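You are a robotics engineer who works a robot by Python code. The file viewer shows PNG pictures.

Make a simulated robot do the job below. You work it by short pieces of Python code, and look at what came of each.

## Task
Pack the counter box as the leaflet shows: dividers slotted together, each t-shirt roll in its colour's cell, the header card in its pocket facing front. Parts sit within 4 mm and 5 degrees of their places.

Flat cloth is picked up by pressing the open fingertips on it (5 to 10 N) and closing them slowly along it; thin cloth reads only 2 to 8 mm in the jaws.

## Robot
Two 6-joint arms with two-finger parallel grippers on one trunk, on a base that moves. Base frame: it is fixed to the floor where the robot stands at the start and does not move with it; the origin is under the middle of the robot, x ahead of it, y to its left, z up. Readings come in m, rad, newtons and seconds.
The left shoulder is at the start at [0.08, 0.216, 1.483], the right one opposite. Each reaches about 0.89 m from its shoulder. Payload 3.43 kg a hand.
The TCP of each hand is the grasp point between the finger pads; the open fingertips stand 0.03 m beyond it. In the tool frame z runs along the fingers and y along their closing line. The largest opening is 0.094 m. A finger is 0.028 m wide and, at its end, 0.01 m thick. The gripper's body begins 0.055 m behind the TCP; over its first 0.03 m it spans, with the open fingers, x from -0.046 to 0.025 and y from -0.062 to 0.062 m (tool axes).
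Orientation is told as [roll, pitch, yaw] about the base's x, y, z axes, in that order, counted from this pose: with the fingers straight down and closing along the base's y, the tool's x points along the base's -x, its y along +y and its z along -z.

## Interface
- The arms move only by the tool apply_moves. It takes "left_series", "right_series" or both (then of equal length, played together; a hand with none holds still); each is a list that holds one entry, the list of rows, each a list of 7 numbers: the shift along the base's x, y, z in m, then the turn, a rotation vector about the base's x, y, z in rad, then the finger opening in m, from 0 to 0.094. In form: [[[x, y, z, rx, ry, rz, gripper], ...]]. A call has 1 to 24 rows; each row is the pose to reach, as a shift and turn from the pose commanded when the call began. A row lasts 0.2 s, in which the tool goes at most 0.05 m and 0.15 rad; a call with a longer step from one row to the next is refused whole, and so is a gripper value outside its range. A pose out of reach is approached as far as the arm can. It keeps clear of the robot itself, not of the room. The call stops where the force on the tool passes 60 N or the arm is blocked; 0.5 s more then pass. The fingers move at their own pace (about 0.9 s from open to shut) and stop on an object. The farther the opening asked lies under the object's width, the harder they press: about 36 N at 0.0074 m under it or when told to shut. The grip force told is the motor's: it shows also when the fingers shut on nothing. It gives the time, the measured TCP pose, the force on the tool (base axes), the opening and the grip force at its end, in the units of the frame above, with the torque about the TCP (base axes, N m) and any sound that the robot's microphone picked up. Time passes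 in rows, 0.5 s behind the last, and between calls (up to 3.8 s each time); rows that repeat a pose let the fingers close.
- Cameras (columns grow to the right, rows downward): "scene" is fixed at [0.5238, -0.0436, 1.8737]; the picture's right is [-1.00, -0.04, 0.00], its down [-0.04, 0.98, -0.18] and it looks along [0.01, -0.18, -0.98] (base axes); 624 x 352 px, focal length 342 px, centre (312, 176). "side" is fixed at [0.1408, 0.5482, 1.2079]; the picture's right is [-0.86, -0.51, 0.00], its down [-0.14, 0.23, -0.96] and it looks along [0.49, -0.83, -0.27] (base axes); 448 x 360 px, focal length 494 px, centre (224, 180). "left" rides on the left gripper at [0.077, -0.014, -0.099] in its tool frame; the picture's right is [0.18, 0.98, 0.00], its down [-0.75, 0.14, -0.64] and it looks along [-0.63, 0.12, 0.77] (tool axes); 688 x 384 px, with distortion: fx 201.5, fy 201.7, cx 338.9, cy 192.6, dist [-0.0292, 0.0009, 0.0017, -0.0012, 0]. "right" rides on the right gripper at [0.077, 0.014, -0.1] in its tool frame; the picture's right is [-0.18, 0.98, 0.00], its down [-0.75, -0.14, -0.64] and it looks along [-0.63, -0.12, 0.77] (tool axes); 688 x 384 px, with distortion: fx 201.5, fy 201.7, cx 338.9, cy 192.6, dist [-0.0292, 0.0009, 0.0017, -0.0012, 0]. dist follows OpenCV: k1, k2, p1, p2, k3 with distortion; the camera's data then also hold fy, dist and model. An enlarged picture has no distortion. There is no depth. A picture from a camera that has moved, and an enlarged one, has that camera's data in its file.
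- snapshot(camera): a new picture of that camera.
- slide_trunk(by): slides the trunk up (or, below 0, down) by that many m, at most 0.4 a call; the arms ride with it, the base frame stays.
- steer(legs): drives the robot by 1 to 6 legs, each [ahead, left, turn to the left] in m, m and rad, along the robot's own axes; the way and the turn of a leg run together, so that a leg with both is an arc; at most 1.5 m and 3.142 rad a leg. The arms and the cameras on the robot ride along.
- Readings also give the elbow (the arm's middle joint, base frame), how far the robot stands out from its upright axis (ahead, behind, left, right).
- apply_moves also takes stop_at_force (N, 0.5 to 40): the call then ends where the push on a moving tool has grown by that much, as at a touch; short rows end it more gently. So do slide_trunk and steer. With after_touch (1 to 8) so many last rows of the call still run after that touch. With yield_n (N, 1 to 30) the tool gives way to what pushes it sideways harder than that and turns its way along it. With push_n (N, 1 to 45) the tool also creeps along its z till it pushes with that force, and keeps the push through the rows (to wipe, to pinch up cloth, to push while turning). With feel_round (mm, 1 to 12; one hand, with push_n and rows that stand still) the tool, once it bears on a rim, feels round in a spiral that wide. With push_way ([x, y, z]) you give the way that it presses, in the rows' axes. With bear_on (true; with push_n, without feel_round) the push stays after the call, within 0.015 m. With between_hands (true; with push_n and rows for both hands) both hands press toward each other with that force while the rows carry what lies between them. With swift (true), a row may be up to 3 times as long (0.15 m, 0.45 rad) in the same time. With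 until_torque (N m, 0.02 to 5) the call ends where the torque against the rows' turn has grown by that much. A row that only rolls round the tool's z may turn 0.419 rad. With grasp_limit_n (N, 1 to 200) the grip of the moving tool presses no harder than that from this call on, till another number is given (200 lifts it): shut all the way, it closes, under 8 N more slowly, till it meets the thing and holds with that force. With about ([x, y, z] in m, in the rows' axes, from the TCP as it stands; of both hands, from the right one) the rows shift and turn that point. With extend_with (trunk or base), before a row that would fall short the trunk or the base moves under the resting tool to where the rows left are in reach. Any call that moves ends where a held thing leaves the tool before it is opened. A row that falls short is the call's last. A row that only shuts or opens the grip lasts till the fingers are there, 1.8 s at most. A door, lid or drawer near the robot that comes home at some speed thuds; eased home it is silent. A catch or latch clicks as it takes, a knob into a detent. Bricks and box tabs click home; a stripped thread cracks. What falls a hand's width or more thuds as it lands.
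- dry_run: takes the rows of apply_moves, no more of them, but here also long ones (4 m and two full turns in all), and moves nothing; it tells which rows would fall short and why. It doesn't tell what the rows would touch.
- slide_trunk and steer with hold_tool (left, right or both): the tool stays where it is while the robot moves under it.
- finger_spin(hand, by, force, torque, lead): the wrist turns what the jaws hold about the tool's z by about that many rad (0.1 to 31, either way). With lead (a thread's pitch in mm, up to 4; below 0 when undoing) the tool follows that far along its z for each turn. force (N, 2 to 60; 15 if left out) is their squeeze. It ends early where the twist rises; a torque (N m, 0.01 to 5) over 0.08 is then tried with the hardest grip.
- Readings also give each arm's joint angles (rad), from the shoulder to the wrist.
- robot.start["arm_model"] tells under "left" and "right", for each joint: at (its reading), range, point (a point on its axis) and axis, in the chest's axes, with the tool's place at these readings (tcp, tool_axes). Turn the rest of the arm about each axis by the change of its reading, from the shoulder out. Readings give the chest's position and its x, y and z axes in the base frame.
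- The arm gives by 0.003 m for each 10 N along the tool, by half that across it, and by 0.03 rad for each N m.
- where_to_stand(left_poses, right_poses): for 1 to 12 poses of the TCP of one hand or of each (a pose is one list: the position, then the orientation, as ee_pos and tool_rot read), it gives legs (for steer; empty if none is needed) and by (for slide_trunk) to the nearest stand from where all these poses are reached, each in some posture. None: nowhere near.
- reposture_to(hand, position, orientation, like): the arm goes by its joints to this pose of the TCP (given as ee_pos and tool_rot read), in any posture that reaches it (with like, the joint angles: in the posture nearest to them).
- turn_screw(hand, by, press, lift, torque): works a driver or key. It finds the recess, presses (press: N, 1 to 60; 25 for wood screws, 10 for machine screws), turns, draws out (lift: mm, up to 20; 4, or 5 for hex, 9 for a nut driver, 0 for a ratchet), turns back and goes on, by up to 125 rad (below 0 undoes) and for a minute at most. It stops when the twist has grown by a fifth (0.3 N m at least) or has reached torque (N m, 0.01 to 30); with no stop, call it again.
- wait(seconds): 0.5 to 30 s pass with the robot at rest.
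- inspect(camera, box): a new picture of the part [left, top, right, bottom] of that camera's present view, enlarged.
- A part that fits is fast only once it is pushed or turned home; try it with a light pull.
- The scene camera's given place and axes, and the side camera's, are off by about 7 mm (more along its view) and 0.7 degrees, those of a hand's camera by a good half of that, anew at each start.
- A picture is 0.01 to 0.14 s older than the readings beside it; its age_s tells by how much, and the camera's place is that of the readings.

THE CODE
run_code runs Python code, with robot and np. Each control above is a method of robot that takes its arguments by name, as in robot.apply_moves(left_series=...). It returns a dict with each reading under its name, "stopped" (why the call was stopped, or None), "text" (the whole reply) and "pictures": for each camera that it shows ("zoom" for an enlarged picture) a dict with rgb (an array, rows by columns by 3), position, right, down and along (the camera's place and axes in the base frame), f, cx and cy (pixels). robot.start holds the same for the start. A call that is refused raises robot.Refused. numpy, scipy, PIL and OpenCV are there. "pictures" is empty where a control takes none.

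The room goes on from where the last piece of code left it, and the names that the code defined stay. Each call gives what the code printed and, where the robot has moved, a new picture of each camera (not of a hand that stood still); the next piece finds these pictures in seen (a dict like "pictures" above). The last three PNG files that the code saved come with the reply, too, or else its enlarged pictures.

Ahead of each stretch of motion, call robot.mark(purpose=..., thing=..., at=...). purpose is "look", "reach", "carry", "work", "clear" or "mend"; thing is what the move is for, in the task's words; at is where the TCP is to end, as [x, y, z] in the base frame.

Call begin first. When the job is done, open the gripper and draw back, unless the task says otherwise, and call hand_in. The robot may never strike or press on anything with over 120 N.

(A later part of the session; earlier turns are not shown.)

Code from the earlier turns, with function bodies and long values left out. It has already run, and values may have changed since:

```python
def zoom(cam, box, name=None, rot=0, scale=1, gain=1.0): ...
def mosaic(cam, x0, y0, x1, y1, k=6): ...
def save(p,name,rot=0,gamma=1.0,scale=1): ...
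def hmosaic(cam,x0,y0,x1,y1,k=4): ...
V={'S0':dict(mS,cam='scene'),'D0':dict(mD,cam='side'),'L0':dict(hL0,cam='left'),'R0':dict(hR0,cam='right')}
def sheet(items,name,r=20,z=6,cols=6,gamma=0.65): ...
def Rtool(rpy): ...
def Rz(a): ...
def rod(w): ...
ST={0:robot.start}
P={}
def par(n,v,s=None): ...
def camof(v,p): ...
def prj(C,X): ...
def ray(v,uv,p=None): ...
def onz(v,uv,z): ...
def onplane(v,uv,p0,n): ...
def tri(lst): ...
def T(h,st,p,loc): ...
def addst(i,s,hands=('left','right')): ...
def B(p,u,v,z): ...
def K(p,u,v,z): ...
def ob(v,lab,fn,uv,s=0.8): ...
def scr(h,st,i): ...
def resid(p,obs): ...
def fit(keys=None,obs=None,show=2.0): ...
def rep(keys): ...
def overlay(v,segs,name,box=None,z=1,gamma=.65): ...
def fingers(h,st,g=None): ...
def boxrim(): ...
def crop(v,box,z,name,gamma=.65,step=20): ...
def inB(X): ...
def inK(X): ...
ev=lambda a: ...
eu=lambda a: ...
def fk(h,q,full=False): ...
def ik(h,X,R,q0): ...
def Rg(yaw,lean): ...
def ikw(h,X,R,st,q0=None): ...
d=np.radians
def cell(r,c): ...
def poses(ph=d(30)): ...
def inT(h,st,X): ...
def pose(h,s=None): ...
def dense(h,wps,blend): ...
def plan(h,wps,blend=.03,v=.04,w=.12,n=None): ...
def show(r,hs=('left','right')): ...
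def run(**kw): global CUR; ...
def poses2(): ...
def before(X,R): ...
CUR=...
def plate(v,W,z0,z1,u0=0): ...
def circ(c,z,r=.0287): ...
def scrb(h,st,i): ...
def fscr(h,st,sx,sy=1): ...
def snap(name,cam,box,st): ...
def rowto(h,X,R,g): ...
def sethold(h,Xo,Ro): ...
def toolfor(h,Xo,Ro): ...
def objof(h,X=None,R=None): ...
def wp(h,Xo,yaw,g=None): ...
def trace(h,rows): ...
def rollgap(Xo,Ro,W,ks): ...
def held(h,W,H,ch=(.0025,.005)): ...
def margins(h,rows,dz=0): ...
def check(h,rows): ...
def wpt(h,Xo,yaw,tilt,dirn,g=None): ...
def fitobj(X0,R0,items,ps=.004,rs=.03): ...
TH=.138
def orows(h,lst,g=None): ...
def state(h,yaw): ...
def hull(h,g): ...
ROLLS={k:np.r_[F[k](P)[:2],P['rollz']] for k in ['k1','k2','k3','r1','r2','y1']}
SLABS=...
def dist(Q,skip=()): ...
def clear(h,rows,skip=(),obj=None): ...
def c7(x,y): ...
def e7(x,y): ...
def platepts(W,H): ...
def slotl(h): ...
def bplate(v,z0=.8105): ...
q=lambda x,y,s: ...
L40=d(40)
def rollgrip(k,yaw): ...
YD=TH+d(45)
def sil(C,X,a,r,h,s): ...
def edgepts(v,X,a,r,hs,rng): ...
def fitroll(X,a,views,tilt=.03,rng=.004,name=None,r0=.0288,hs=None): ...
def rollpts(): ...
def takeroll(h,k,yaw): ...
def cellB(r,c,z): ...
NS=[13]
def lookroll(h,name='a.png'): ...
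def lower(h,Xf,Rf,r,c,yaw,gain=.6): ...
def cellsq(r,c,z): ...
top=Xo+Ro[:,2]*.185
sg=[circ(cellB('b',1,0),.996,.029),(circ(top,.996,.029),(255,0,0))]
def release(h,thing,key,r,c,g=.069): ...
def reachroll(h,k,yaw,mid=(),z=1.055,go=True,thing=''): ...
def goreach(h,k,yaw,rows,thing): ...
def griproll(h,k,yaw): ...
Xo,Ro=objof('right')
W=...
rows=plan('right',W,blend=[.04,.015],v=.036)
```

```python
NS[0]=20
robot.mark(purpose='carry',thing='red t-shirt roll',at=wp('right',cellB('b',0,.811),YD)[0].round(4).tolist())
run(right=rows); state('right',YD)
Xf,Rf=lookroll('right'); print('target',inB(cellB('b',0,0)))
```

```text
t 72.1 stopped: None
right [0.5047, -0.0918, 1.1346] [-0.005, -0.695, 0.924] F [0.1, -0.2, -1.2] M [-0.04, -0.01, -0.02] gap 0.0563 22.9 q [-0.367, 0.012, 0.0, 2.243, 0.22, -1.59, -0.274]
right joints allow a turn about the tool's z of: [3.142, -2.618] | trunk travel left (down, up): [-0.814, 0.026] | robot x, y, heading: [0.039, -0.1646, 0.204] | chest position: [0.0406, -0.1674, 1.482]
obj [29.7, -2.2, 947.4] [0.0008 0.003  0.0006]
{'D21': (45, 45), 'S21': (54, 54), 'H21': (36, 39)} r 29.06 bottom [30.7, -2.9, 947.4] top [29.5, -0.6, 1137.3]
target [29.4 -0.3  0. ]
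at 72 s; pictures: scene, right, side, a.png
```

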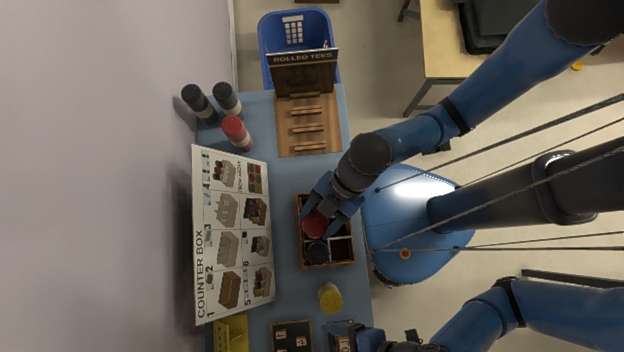

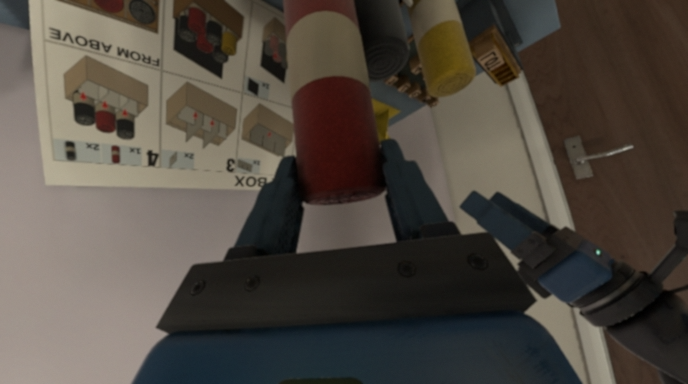

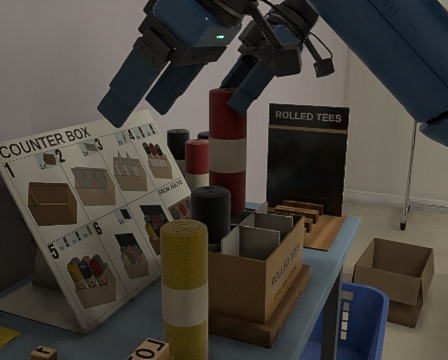

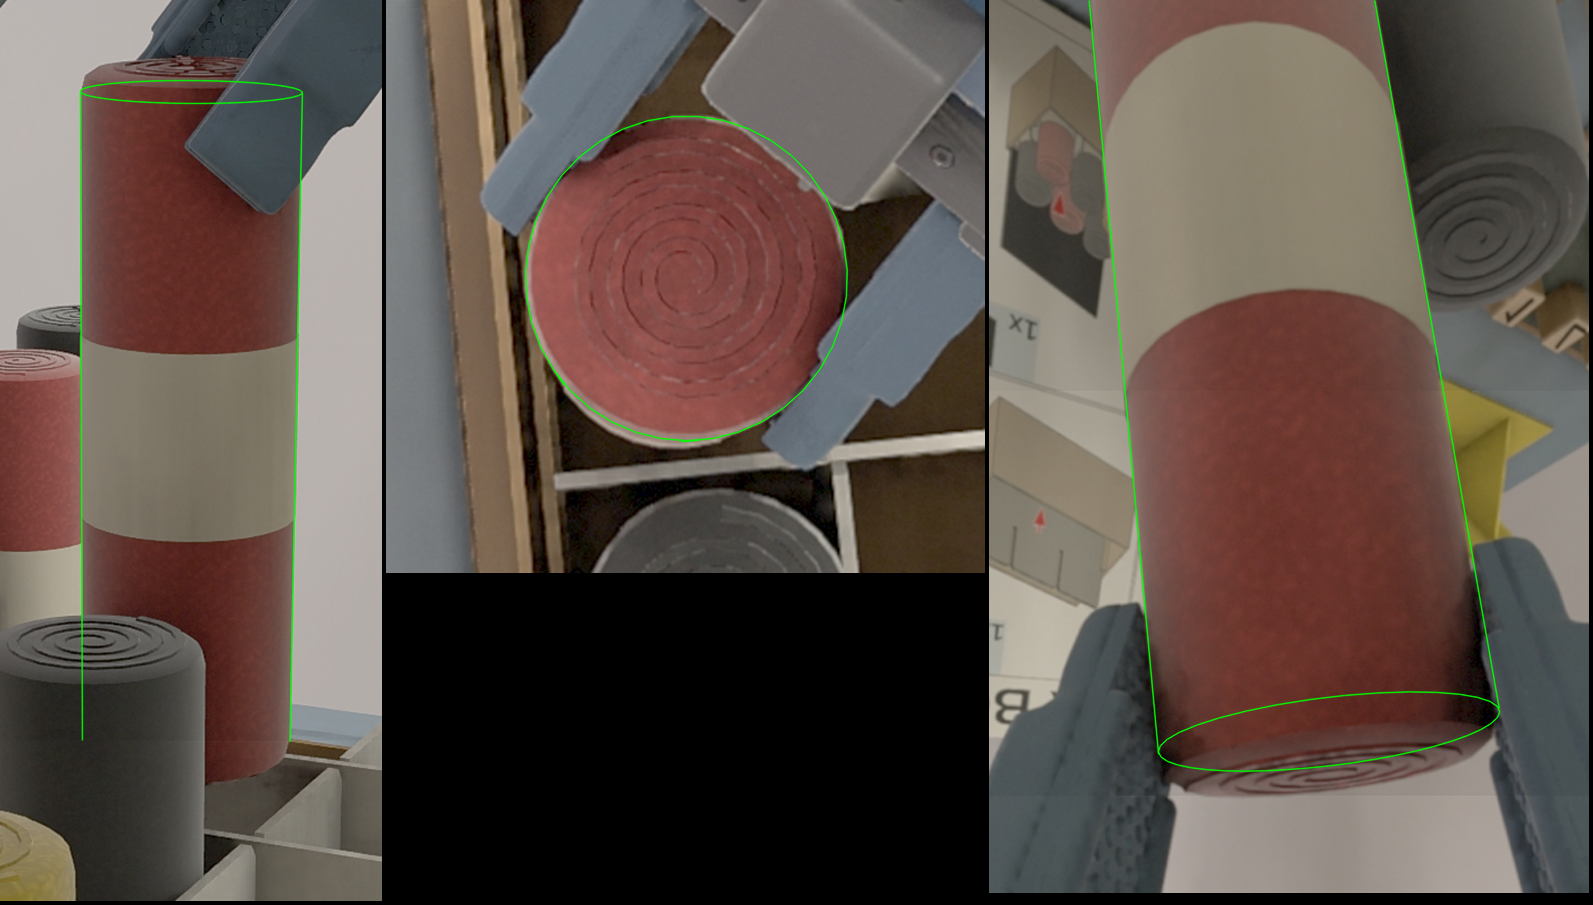

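```python
lower('right',Xf,Rf,'b',0,YD,gain=.8)
def topview(cells,name='a.png'):
    NS[0]+=1; n=NS[0]; ST[n]=CUR
    V[f'S{n}']=dict(mosaic('scene',288,182,364,276),cam='scene',st=n)
    overlay(f'S{n}',[circ(cellB(r,c,0),.997,.029) for r,c in cells]+boxrim(),name,z=2.2,gamma=.5)
topview([('b',1),('b',0)])
```

```text
right 10 rows; min margin (0.33, 3) | dry: every row is in reach
t 78.1 stopped: None
right [0.5023, -0.0921, 0.9976] [0.017, -0.699, 0.909] F [-0.1, 0.9, -0.9] M [0.0, 0.03, 0.01] gap 0.0563 22.8 q [-0.358, -0.122, 0.0, 1.923, 0.265, -1.152, -0.386]
right joints allow a turn about the tool's z of: [3.316, -2.618] | trunk travel left (down, up): [-0.814, 0.026] | robot x, y, heading: [0.039, -0.1646, 0.204] | chest position: [0.0406, -0.1669, 1.482]
obj [26.6, -0.1, 810.4] [ 0.0044 -0.     -0.0002]
at 78 s; pictures: scene, right, side, a.png
```

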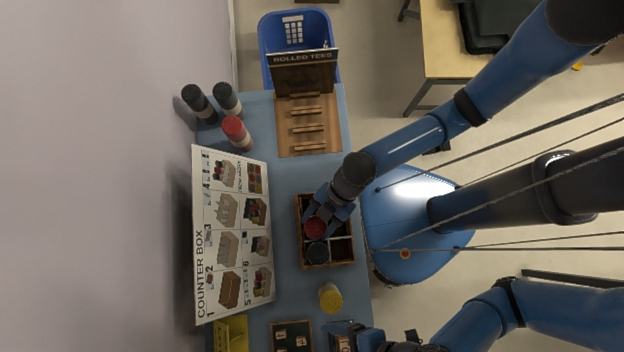

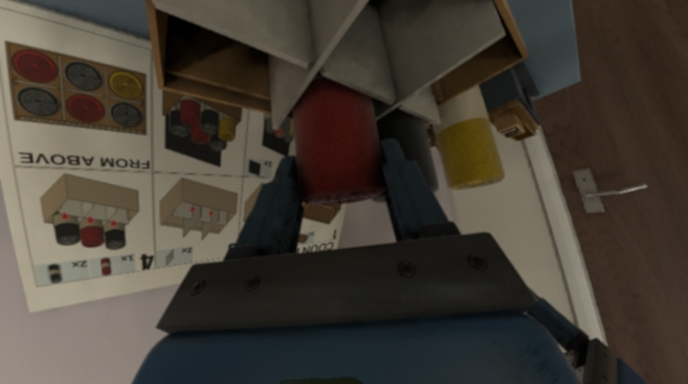

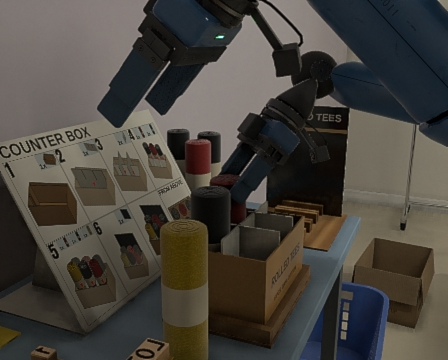

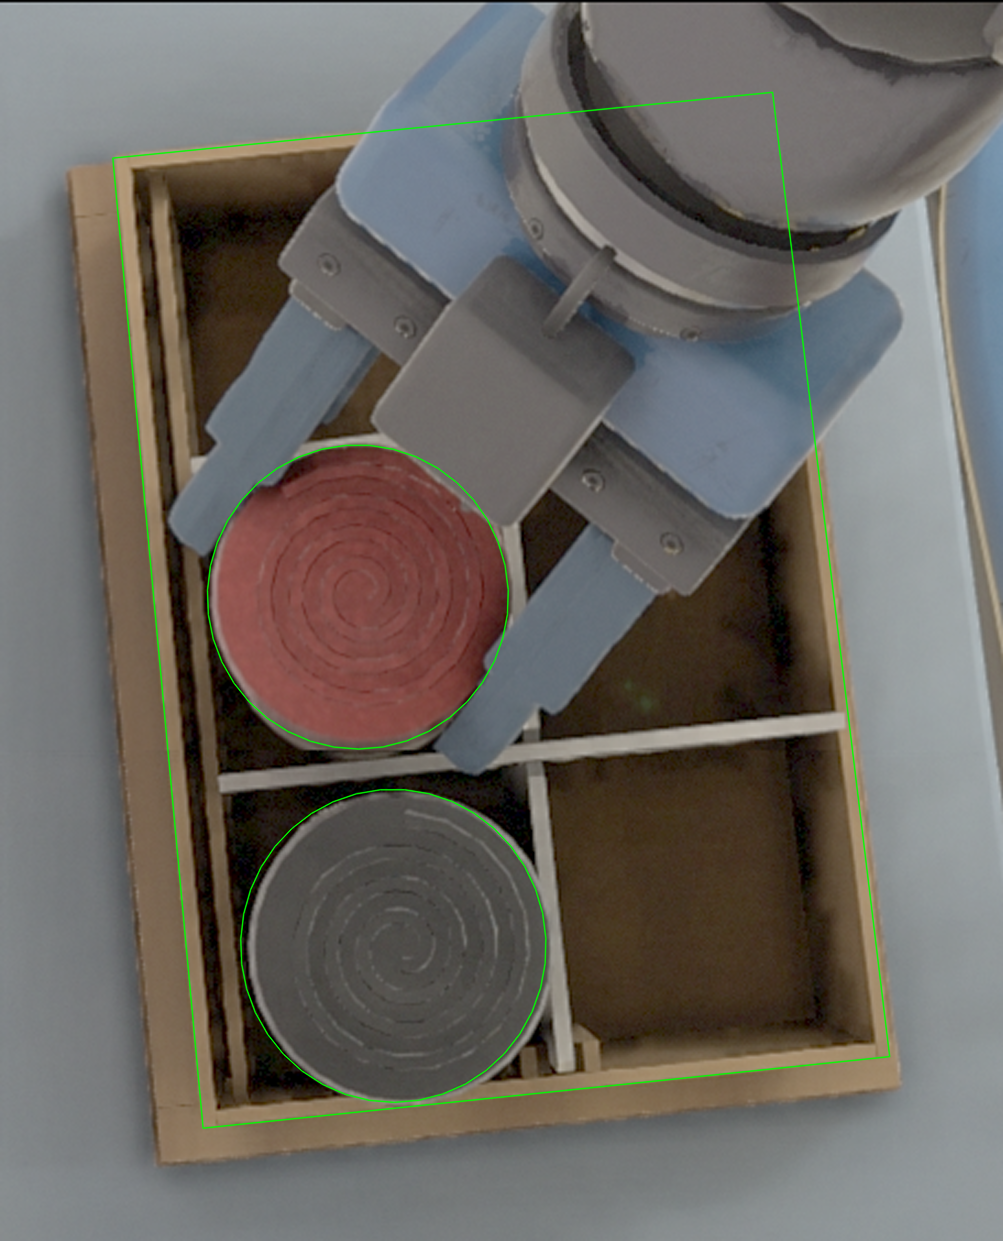

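```python
LEAF=np.array([B(P,.161+.15*t,v,.8+.267*t) for t in np.linspace(0,1,30) for v in np.linspace(-.229,.195,40)])
from scipy.spatial import cKDTree
LT=cKDTree(LEAF); dist0=dist
def dist(Q,skip=()):
    return min(dist0(Q,skip),(int(LT.query(Q[::3])[0].min()*1e3)-3,'leaflet'),(int((.385-((Q-B(P,0,0,0))@eu(TH)).max())*1e3),'wall'))
release('right','red t-shirt roll','b0','b',0)
YK=TH-d(12)
rows=reachroll('right','k2',YK,mid=[(B(P,.13,-.24,1.06),Rg(TH,L40),.078)],go=False)
```

```text
t 79.0 stopped: None
right [0.502, -0.092, 0.9978] [0.016, -0.699, 0.91] F [0.7, -0.3, 0.0] M [-0.04, -0.01, 0.0] gap 0.0694 0.0 q [-0.358, -0.124, 0.0, 1.923, 0.264, -1.15, -0.386]
left_mean force: [-0.18, 0.05, 0.23] | right_mean force: [-0.03, -0.16, -0.07] | right joints allow a turn about the tool's z of: [3.316, -2.618] | trunk travel left (down, up): [-0.814, 0.026] | robot x, y, heading: [0.039, -0.1646, 0.204] | chest position: [0.0404, -0.167, 1.482]
right 16 rows; min margin (0.44, 3) | dry: every row is in reach
hand [(6, 'b0'), (6, 'b0'), (11, 'b0'), (23, 'b0'), (29, 'b0'), (55, 'b0'), (88, 'b0'), (84, 'r2'), (67, 'r2'), (56, 'r2'), (42, 'r2'), (31, 'r2'), (27, 'r2'), (14, 'k2'), (10, 'k2'), (10, 'k2')]
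at 79 s; pictures: scene, right, side
```

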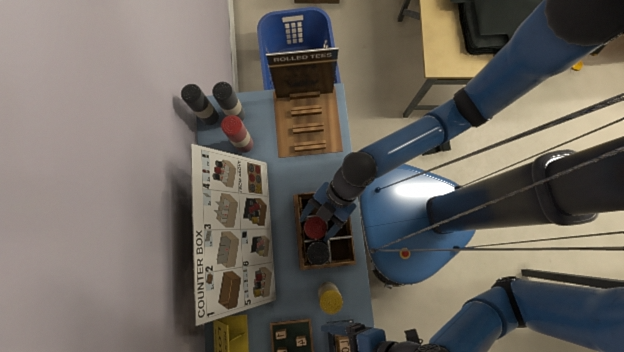

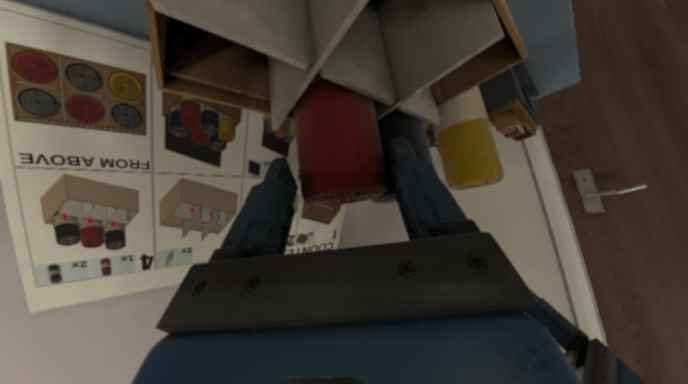

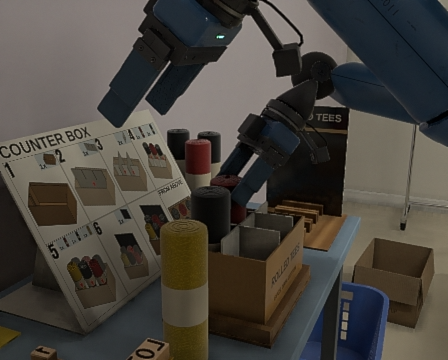

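```python
goreach('right','k2',YK,rows,'black t-shirt roll')
griproll('right','k2',YK)
SLABS['rack']=(K(P,0,0,0),TH,.105,.115,.832)
Xo,Ro=objof('right')
W=[wp('right',Xo+[0,0,.05],YK),wp('right',B(P,.13,-.36,.94),TH+d(5)),wp('right',cellB('b',-1,.963)-.09*ev(TH)+.015*eu(TH),YD),wp('right',cellB('b',-1,.962)-.002*ev(TH),YD),wp('right',cellB('b',-1,.949)-.0005*ev(TH),YD)]
rows=plan('right',W,blend=[.03,.04,.04,.015],v=.036); check('right',rows); clear('right',rows,obj=rollpts())
```

```text
t 82.7 stopped: None
right [0.7667, -0.4411, 0.9862] [-0.002, -0.697, -0.07] F [0.2, 0.6, -0.2] M [-0.02, 0.02, 0.05] gap 0.0772 0.1 q [0.344, 0.353, 0.0, 1.297, 0.056, -0.953, -0.089]
right joints allow a turn about the tool's z of: [2.967, -2.793] | trunk travel left (down, up): [-0.814, 0.026] | robot x, y, heading: [0.039, -0.1646, 0.204] | chest position: [0.0405, -0.167, 1.482]
off [-0.7  0.7 -0.5]
t 83.8 stopped: None
right [0.7672, -0.4411, 0.9864] [-0.003, -0.696, -0.07] F [0.7, -0.1, 0.1] M [0.03, 0.03, 0.01] gap 0.0556 23.2 q [0.344, 0.356, 0.0, 1.293, 0.056, -0.955, -0.089]
left_mean force: [0.17, 0.07, -0.14] | right_mean force: [-0.1, -0.15, 0.14] | right joints allow a turn about the tool's z of: [2.967, -2.793] | trunk travel left (down, up): [-0.814, 0.026] | robot x, y, heading: [0.039, -0.1646, 0.204] | chest position: [0.0404, -0.167, 1.482]
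hold [-16.6  -0.3 185.7]
right 16 rows; min margin (0.24, 3) | dry: every row is in reach
hand [(23, 'r2'), (25, 'r2'), (34, 'r2'), (39, 'card'), (46, 'card'), (47, 'card'), (60, 'card'), (86, 'card'), (118, 'card'), (147, 'card'), (163, 'card'), (160, 'b0'), (141, 'b0'), (125, 'b0'), (116, 'b0'), (105, 'b0')]
load [(29, 'k3'), (30, 'k3'), (37, 'k3'), (32, 'r2'), (33, 'r2'), (39, 'r2'), (49, 'r2'), (56, 'r2'), (68, 'r2'), (87, 'r2'), (78, 'box'), (52, 'box'), (32, 'dl'), (22, 'dl'), (12, 'b0'), (8, 'dl')]
at 84 s; pictures: scene, right, side
```

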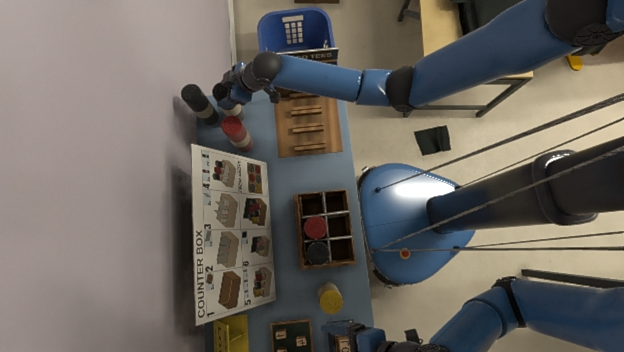

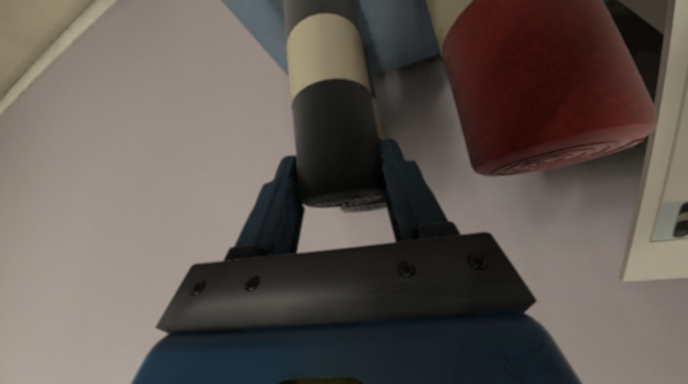

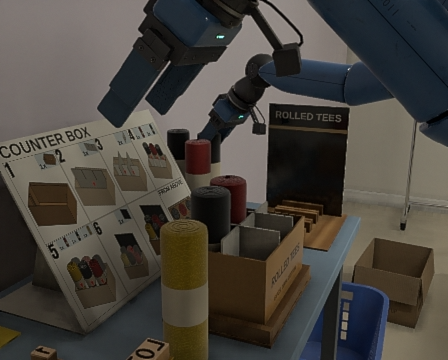

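```python
robot.mark(purpose='carry',thing='black t-shirt roll',at=wp('right',cellB('b',-1,.811),YD)[0].round(4).tolist())
run(right=rows); state('right',YD)
Xf,Rf=lookroll('right'); print('target',inB(cellB('b',-1,0)))
```

```text
t 88.2 stopped: None
right [0.5141, -0.1576, 1.137] [-0.003, -0.699, 0.928] F [-1.0, -0.3, -0.8] M [0.0, 0.01, -0.03] gap 0.0552 22.4 q [-0.15, -0.042, 0.0, 2.306, 0.356, -1.642, -0.435]
right joints allow a turn about the tool's z of: [3.316, -2.443] | trunk travel left (down, up): [-0.814, 0.026] | robot x, y, heading: [0.039, -0.1646, 0.204] | chest position: [0.0406, -0.167, 1.482]
obj [31.7, -67.1, 951.4] [ 0.     -0.003   0.0032]
{'D23': (45, 47), 'S23': (14, 22), 'H23': (30, 39)} r 29.08 bottom [31.6, -68.7, 951.4] top [30.5, -69.1, 1141.3]
target [ 29.4 -66.2   0. ]
at 88 s; pictures: scene, right, side, a.png
```

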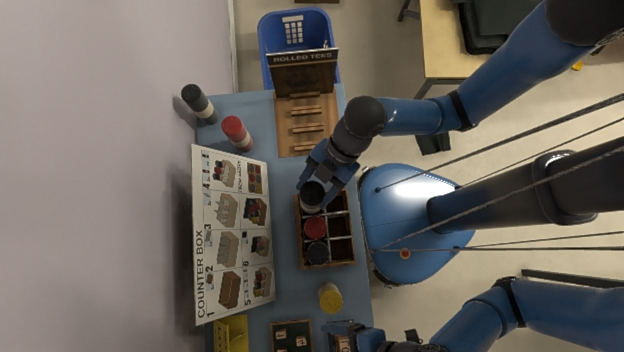

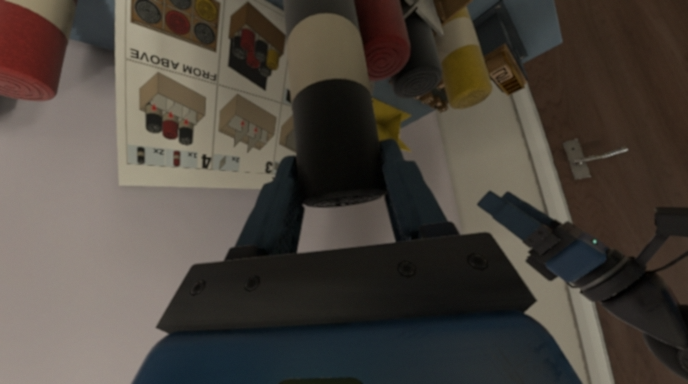

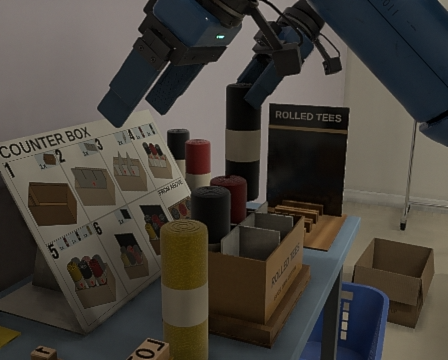

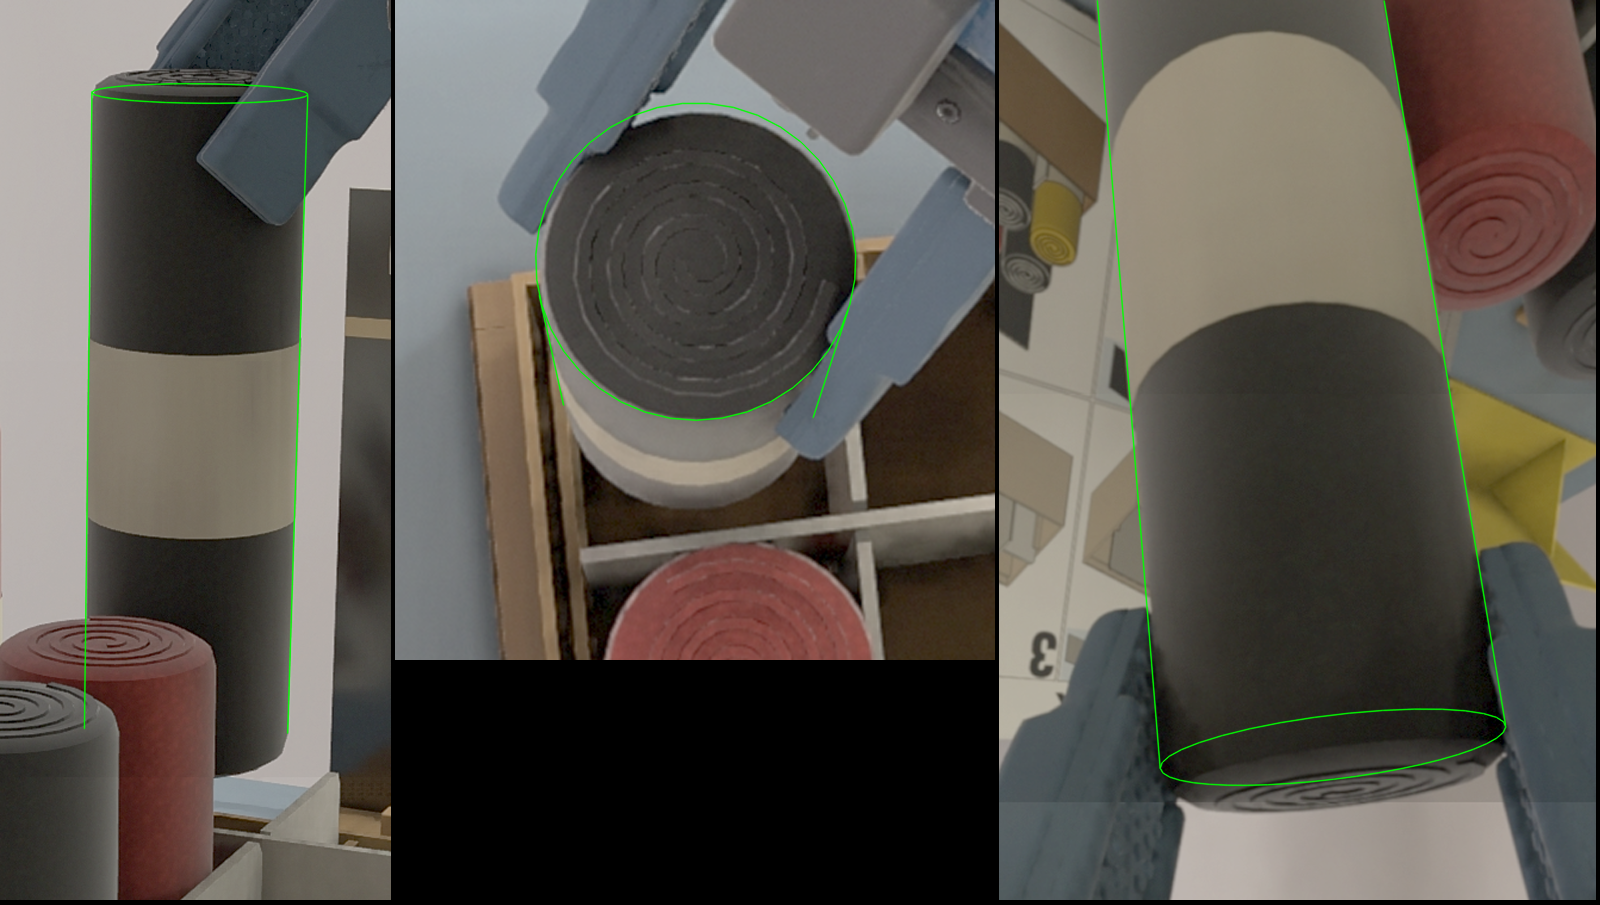

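```python
lower('right',Xf+.001*ev(TH)-.0003*eu(TH),Rf,'b',-1,YD,gain=.6)
topview([('b',1),('b',0),('b',-1)])
```

```text
right 10 rows; min margin (0.27, 3) | dry: every row is in reach
t 94.8 stopped: stopped in row 10 (right hand): the force on the tool changed by as much as was asked; the commanded pose now lies on the row's line, as far along as the tool got
right [0.5134, -0.1547, 0.9967] [-0.004, -0.698, 0.925] F [0.2, 1.0, -1.4] M [-0.03, 0.0, -0.01] gap 0.0552 22.2 q [-0.157, -0.178, 0.0, 1.972, 0.379, -1.203, -0.599]
right joints allow a turn about the tool's z of: [3.491, -2.269] | trunk travel left (down, up): [-0.814, 0.026] | robot x, y, heading: [0.0391, -0.1646, 0.204] | chest position: [0.0411, -0.1668, 1.4819] | stopped in row 10 (right hand): the force on the tool changed by as much as was asked; the commanded pose now lies on the row's line, as far along as the tool got
obj [31.0, -65.0, 811.0] [-0.0032 -0.0046 -0.0005]
at 95 s; pictures: scene, right, side, a.png
```

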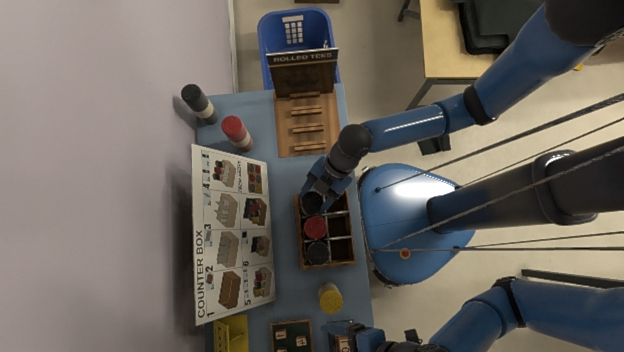

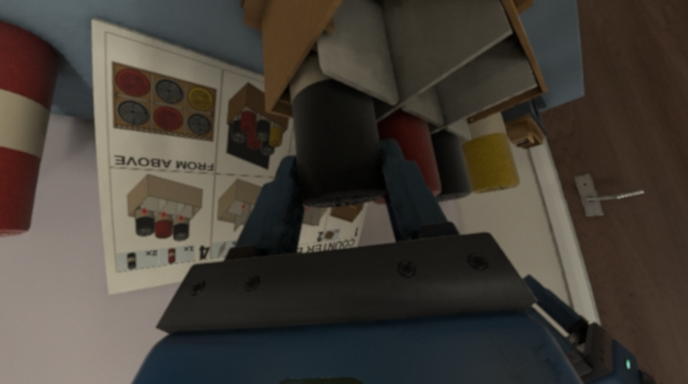

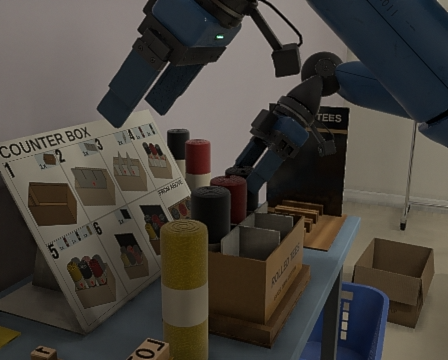

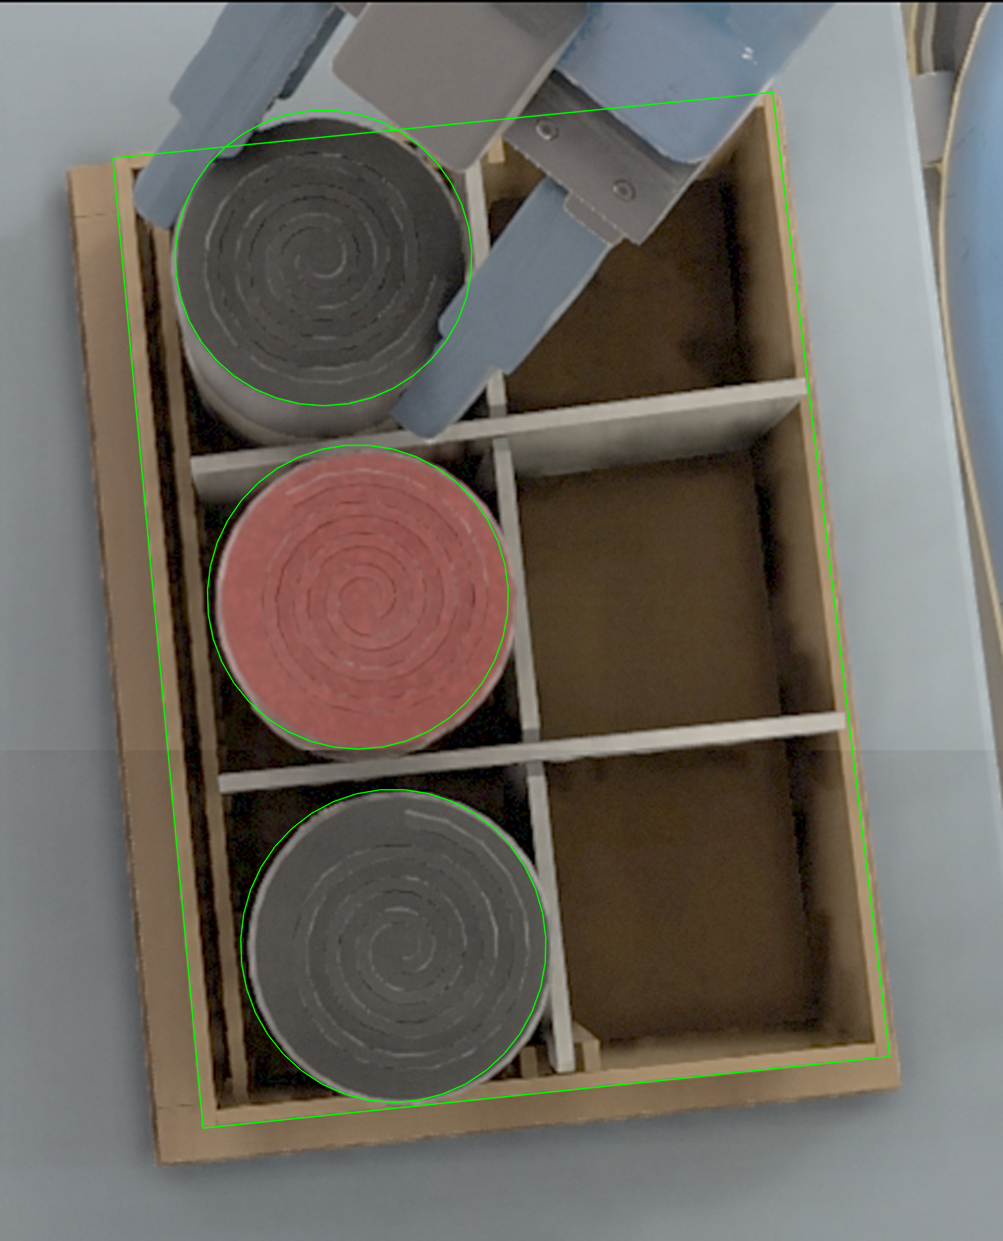

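```python
release('right','black t-shirt roll','b-1','b',-1)
YK3=TH-d(12); YY=0.0
rr=reachroll('right','k3',YK3,mid=[(B(P,.17,-.29,1.062),Rg(TH,L40),.078)],go=False)
print(margins('right',rr))
Xg,Rgr=rollgrip('y1',YY)
rl=plan('left',[(Xg+[-.015,0,.06],Rgr,.079),(Xg,Rgr,.079)],blend=.03,n=len(rr)); check('left',rl); clear('left',rl)
```

```text
t 95.3 stopped: None
right [0.5124, -0.1557, 0.997] [-0.003, -0.698, 0.929] F [0.6, 0.2, -0.7] M [-0.03, -0.02, 0.01] gap 0.0686 0.1 q [-0.157, -0.178, 0.0, 1.97, 0.379, -1.199, -0.599]
left_mean force: [0.14, 0.47, -0.04] | right_mean force: [-0.09, 0.1, -0.81] | right joints allow a turn about the tool's z of: [3.491, -2.269] | trunk travel left (down, up): [-0.814, 0.026] | robot x, y, heading: [0.039, -0.1646, 0.204] | chest position: [0.0406, -0.1669, 1.482]
right 16 rows; min margin (0.41, 3) | dry: every row is in reach
hand [(5, 'b0'), (6, 'b-1'), (9, 'b-1'), (23, 'b-1'), (26, 'b-1'), (52, 'b-1'), (71, 'r2'), (56, 'r2'), (48, 'r2'), (37, 'r2'), (34, 'r2'), (33, 'r2'), (36, 'k3'), (13, 'k3'), (10, 'k3'), (10, 'k3')]
[(0.55, 3), (0.47, 3), (0.41, 3), (0.44, 3), (0.48, 3), (0.53, 3), (0.59, 3), (0.66, 3), (0.73, 5), (0.76, 5), (0.81, 5), (0.87, 5), (0.95, 5), (0.99, 3), (0.83, 3), (0.74, 3)]
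left 16 rows; min margin (0.16, 3) | dry: every row is in reach
hand [(133, 'y1'), (125, 'y1'), (113, 'y1'), (102, 'y1'), (90, 'y1'), (78, 'y1'), (67, 'y1'), (55, 'y1'), (43, 'y1'), (32, 'y1'), (21, 'y1'), (14, 'y1'), (11, 'y1'), (11, 'y1'), (11, 'y1'), (11, 'y1')]
at 95 s; pictures: scene, right, side
```

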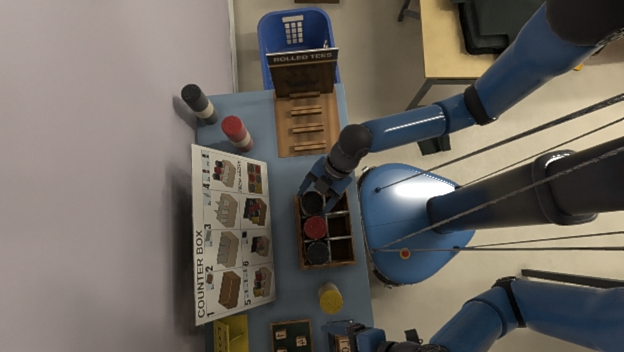

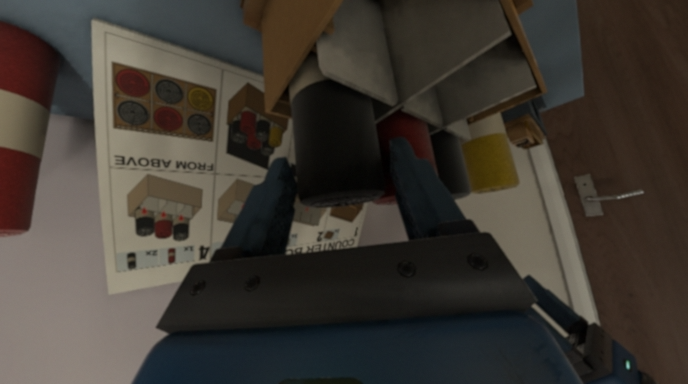

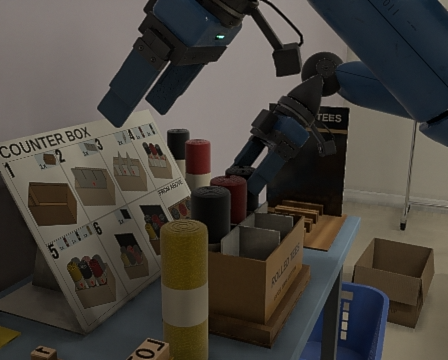

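```python
robot.mark(purpose='reach',thing='yellow t-shirt roll (left hand) and black t-shirt roll (right hand)',at=Xg.round(4).tolist())
run(left=rl,right=rr)
print('off L',((pose('left')[0]-Xg)@Rz(YY)*1e3).round(1),'off R',((pose('right')[0]-rollgrip('k3',YK3)[0])@Rz(YK3)*1e3).round(1))
griproll('left','y1',YY)
Xo,Ro=objof('left')
W=[wp('left',np.r_[Xo[:2],.962],YY),wp('left',cellB('f',1,.96)+.05*ev(TH),YY-.1),wp('left',cellB('f',1,.959)-.001*eu(TH),YY-.15),wp('left',cellB('f',1,.949),YY-.15)]
rows=plan('left',W,blend=[.04,.03,.015],v=.036); print(margins('left',rows)); clear('left',rows,obj=rollpts()); check('left',rows)
```

```text
t 98.9 stopped: None
left [0.45, 0.1044, 0.9861] [0.002, -0.696, 0.002] F [0.0, -0.1, 0.0] M [0.02, -0.02, 0.0] gap 0.079 0.0 q [-0.026, -0.302, 0.0, 2.046, 0.122, -1.058, -0.19]
right [0.8538, -0.4319, 0.9856] [-0.003, -0.697, -0.071] F [0.1, -0.5, 1.0] M [0.0, -0.02, 0.02] gap 0.0764 0.1 q [0.307, 0.674, 0.0, 0.761, 0.033, -0.738, -0.054]
left joints allow a turn about the tool's z of: [2.793, -3.142] | right joints allow a turn about the tool's z of: [2.967, -2.967] | trunk travel left (down, up): [-0.814, 0.026] | robot x, y, heading: [0.039, -0.1646, 0.204] | chest position: [0.0405, -0.1669, 1.482]
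off L [ 0.3  1.  -0.6] off R [-0.  -0.6 -1.1]
t 100.9 stopped: None
left [0.4504, 0.1041, 0.9867] [0.006, -0.703, -0.005] F [0.2, -0.4, 1.2] M [0.04, -0.01, 0.01] gap 0.056 21.4 q [-0.026, -0.304, 0.0, 2.046, 0.127, -1.049, -0.199]
left_mean force: [0.0, -0.24, 0.34] | right_mean force: [0.07, -0.01, -0.09] | left joints allow a turn about the tool's z of: [2.793, -3.142] | trunk travel left (down, up): [-0.814, 0.026] | robot x, y, heading: [0.039, -0.1646, 0.204] | chest position: [0.0404, -0.1671, 1.482]
hold [-15.7  -0.3 186. ]
[(0.48, 3), (0.42, 3), (0.32, 3), (0.23, 3), (0.15, 3), (0.08, 3), (0.04, 3), (0.04, 3), (0.06, 3), (0.09, 3)]
hand [(53, 'b1'), (53, 'b1'), (56, 'b1'), (71, 'b1'), (94, 'b1'), (115, 'b1'), (122, 'b1'), (123, 'b1'), (120, 'b1'), (110, 'b1')]
load [(57, 'box'), (57, 'box'), (57, 'box'), (57, 'box'), (56, 'box'), (39, 'dl'), (22, 'dl'), (14, 'b1'), (9, 'b1'), (8, 'b1')]
left 10 rows; min margin (0.04, 3) | dry: every row is in reach
at 101 s; pictures: scene, right, left, side
```

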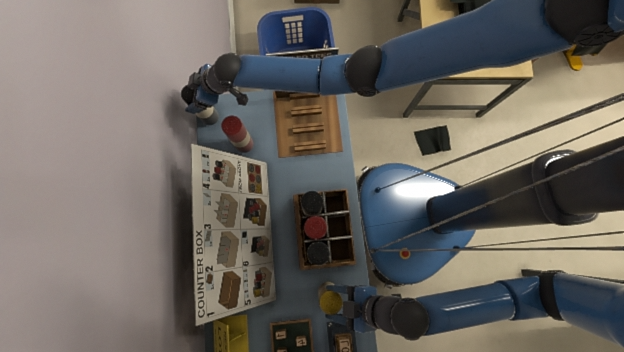

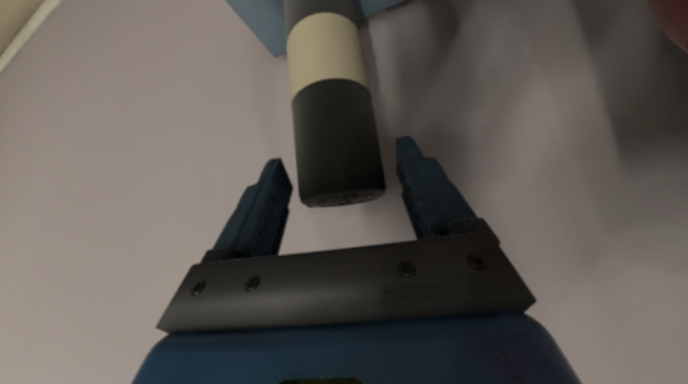

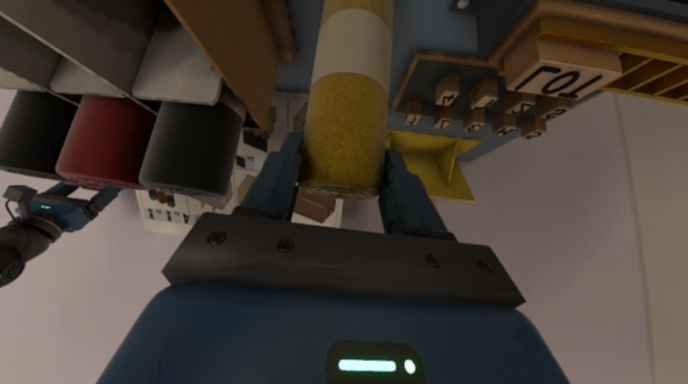

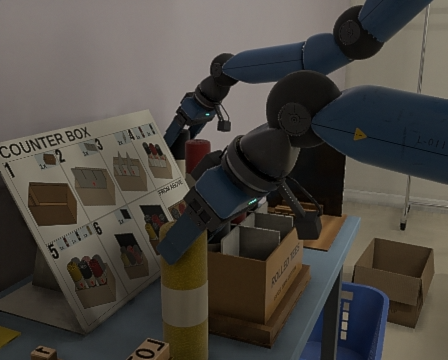

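```python
rows=plan('left',W,blend=[.04,.03,.015],v=.03); check('left',rows)
robot.mark(purpose='carry',thing='yellow t-shirt roll',at=wp('left',cellB('f',1,.811),YY-.15)[0].round(4).tolist())
run(left=rows); state('left',YY-.15)
Xf,Rf=lookroll('left'); print('target',inB(cellB('f',1,0)))
```

```text
left 12 rows; min margin (0.04, 3) | dry: every row is in reach
t 103.8 stopped: None
left [0.4222, -0.0197, 1.1351] [0.001, -0.701, -0.15] F [0.1, 0.0, -1.1] M [-0.01, 0.01, 0.04] gap 0.056 21.3 q [-0.473, -0.223, 0.0, 2.477, -0.08, -1.557, 0.096]
left joints allow a turn about the tool's z of: [2.967, -2.793] | trunk travel left (down, up): [-0.814, 0.026] | robot x, y, heading: [0.039, -0.1646, 0.204] | chest position: [0.0402, -0.1667, 1.482]
obj [-37.6, 65.1, 949.1] [-0.0038  0.002   0.0018]
{'D25': (50, 51), 'S25': (37, 49), 'H25': (41, 41)} r 29.17 bottom [-36.5, 64.5, 949.1] top [-36.1, 66.7, 1139.1]
target [-36.4  65.6   0. ]
at 104 s; pictures: scene, left, side, a.png
```

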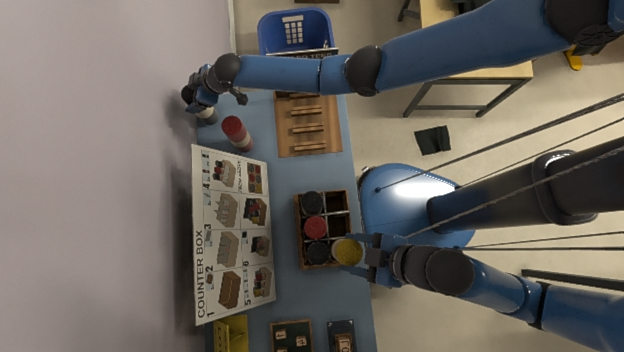

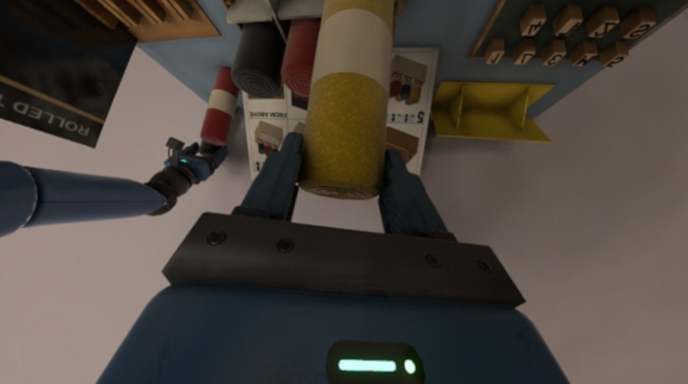

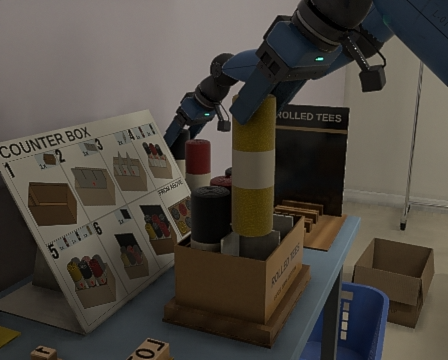

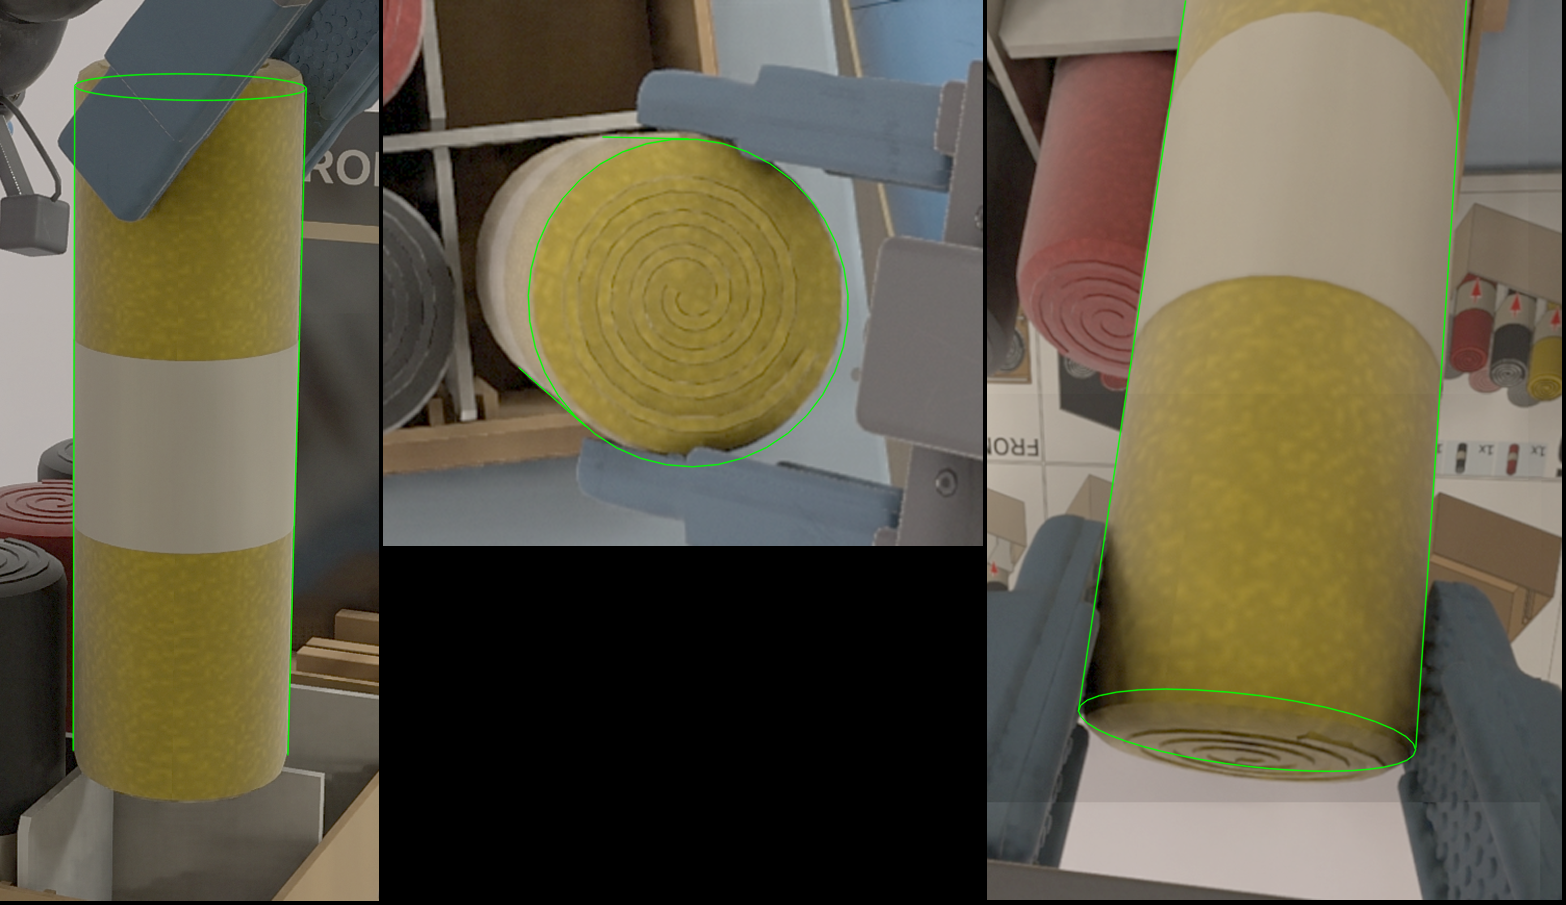

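```python
lower('left',Xf-.0005*ev(TH),Rf,'f',1,YY-.15,gain=.6)
topview([('b',1),('b',0),('b',-1),('f',1)])
```

```text
left 10 rows; min margin (0.1, 3) | dry: every row is in reach
t 110.4 stopped: stopped in row 10 (left hand): the force on the tool changed by as much as was asked; the commanded pose now lies on the row's line, as far along as the tool got
left [0.4215, -0.0212, 0.9967] [0.004, -0.702, -0.149] F [-1.1, -0.7, 0.5] M [0.06, -0.06, 0.02] gap 0.056 21.4 q [-0.482, -0.365, 0.0, 2.122, -0.101, -1.063, 0.15]
left joints allow a turn about the tool's z of: [3.142, -2.793] | trunk travel left (down, up): [-0.814, 0.026] | robot x, y, heading: [0.0391, -0.1646, 0.204] | chest position: [0.0404, -0.1671, 1.482] | stopped in row 10 (left hand): the force on the tool changed by as much as was asked; the commanded pose now lies on the row's line, as far along as the tool got
obj [-37.1, 63.0, 810.7] [-0.0098 -0.002   0.0047]
at 110 s; pictures: scene, left, side, a.png
```

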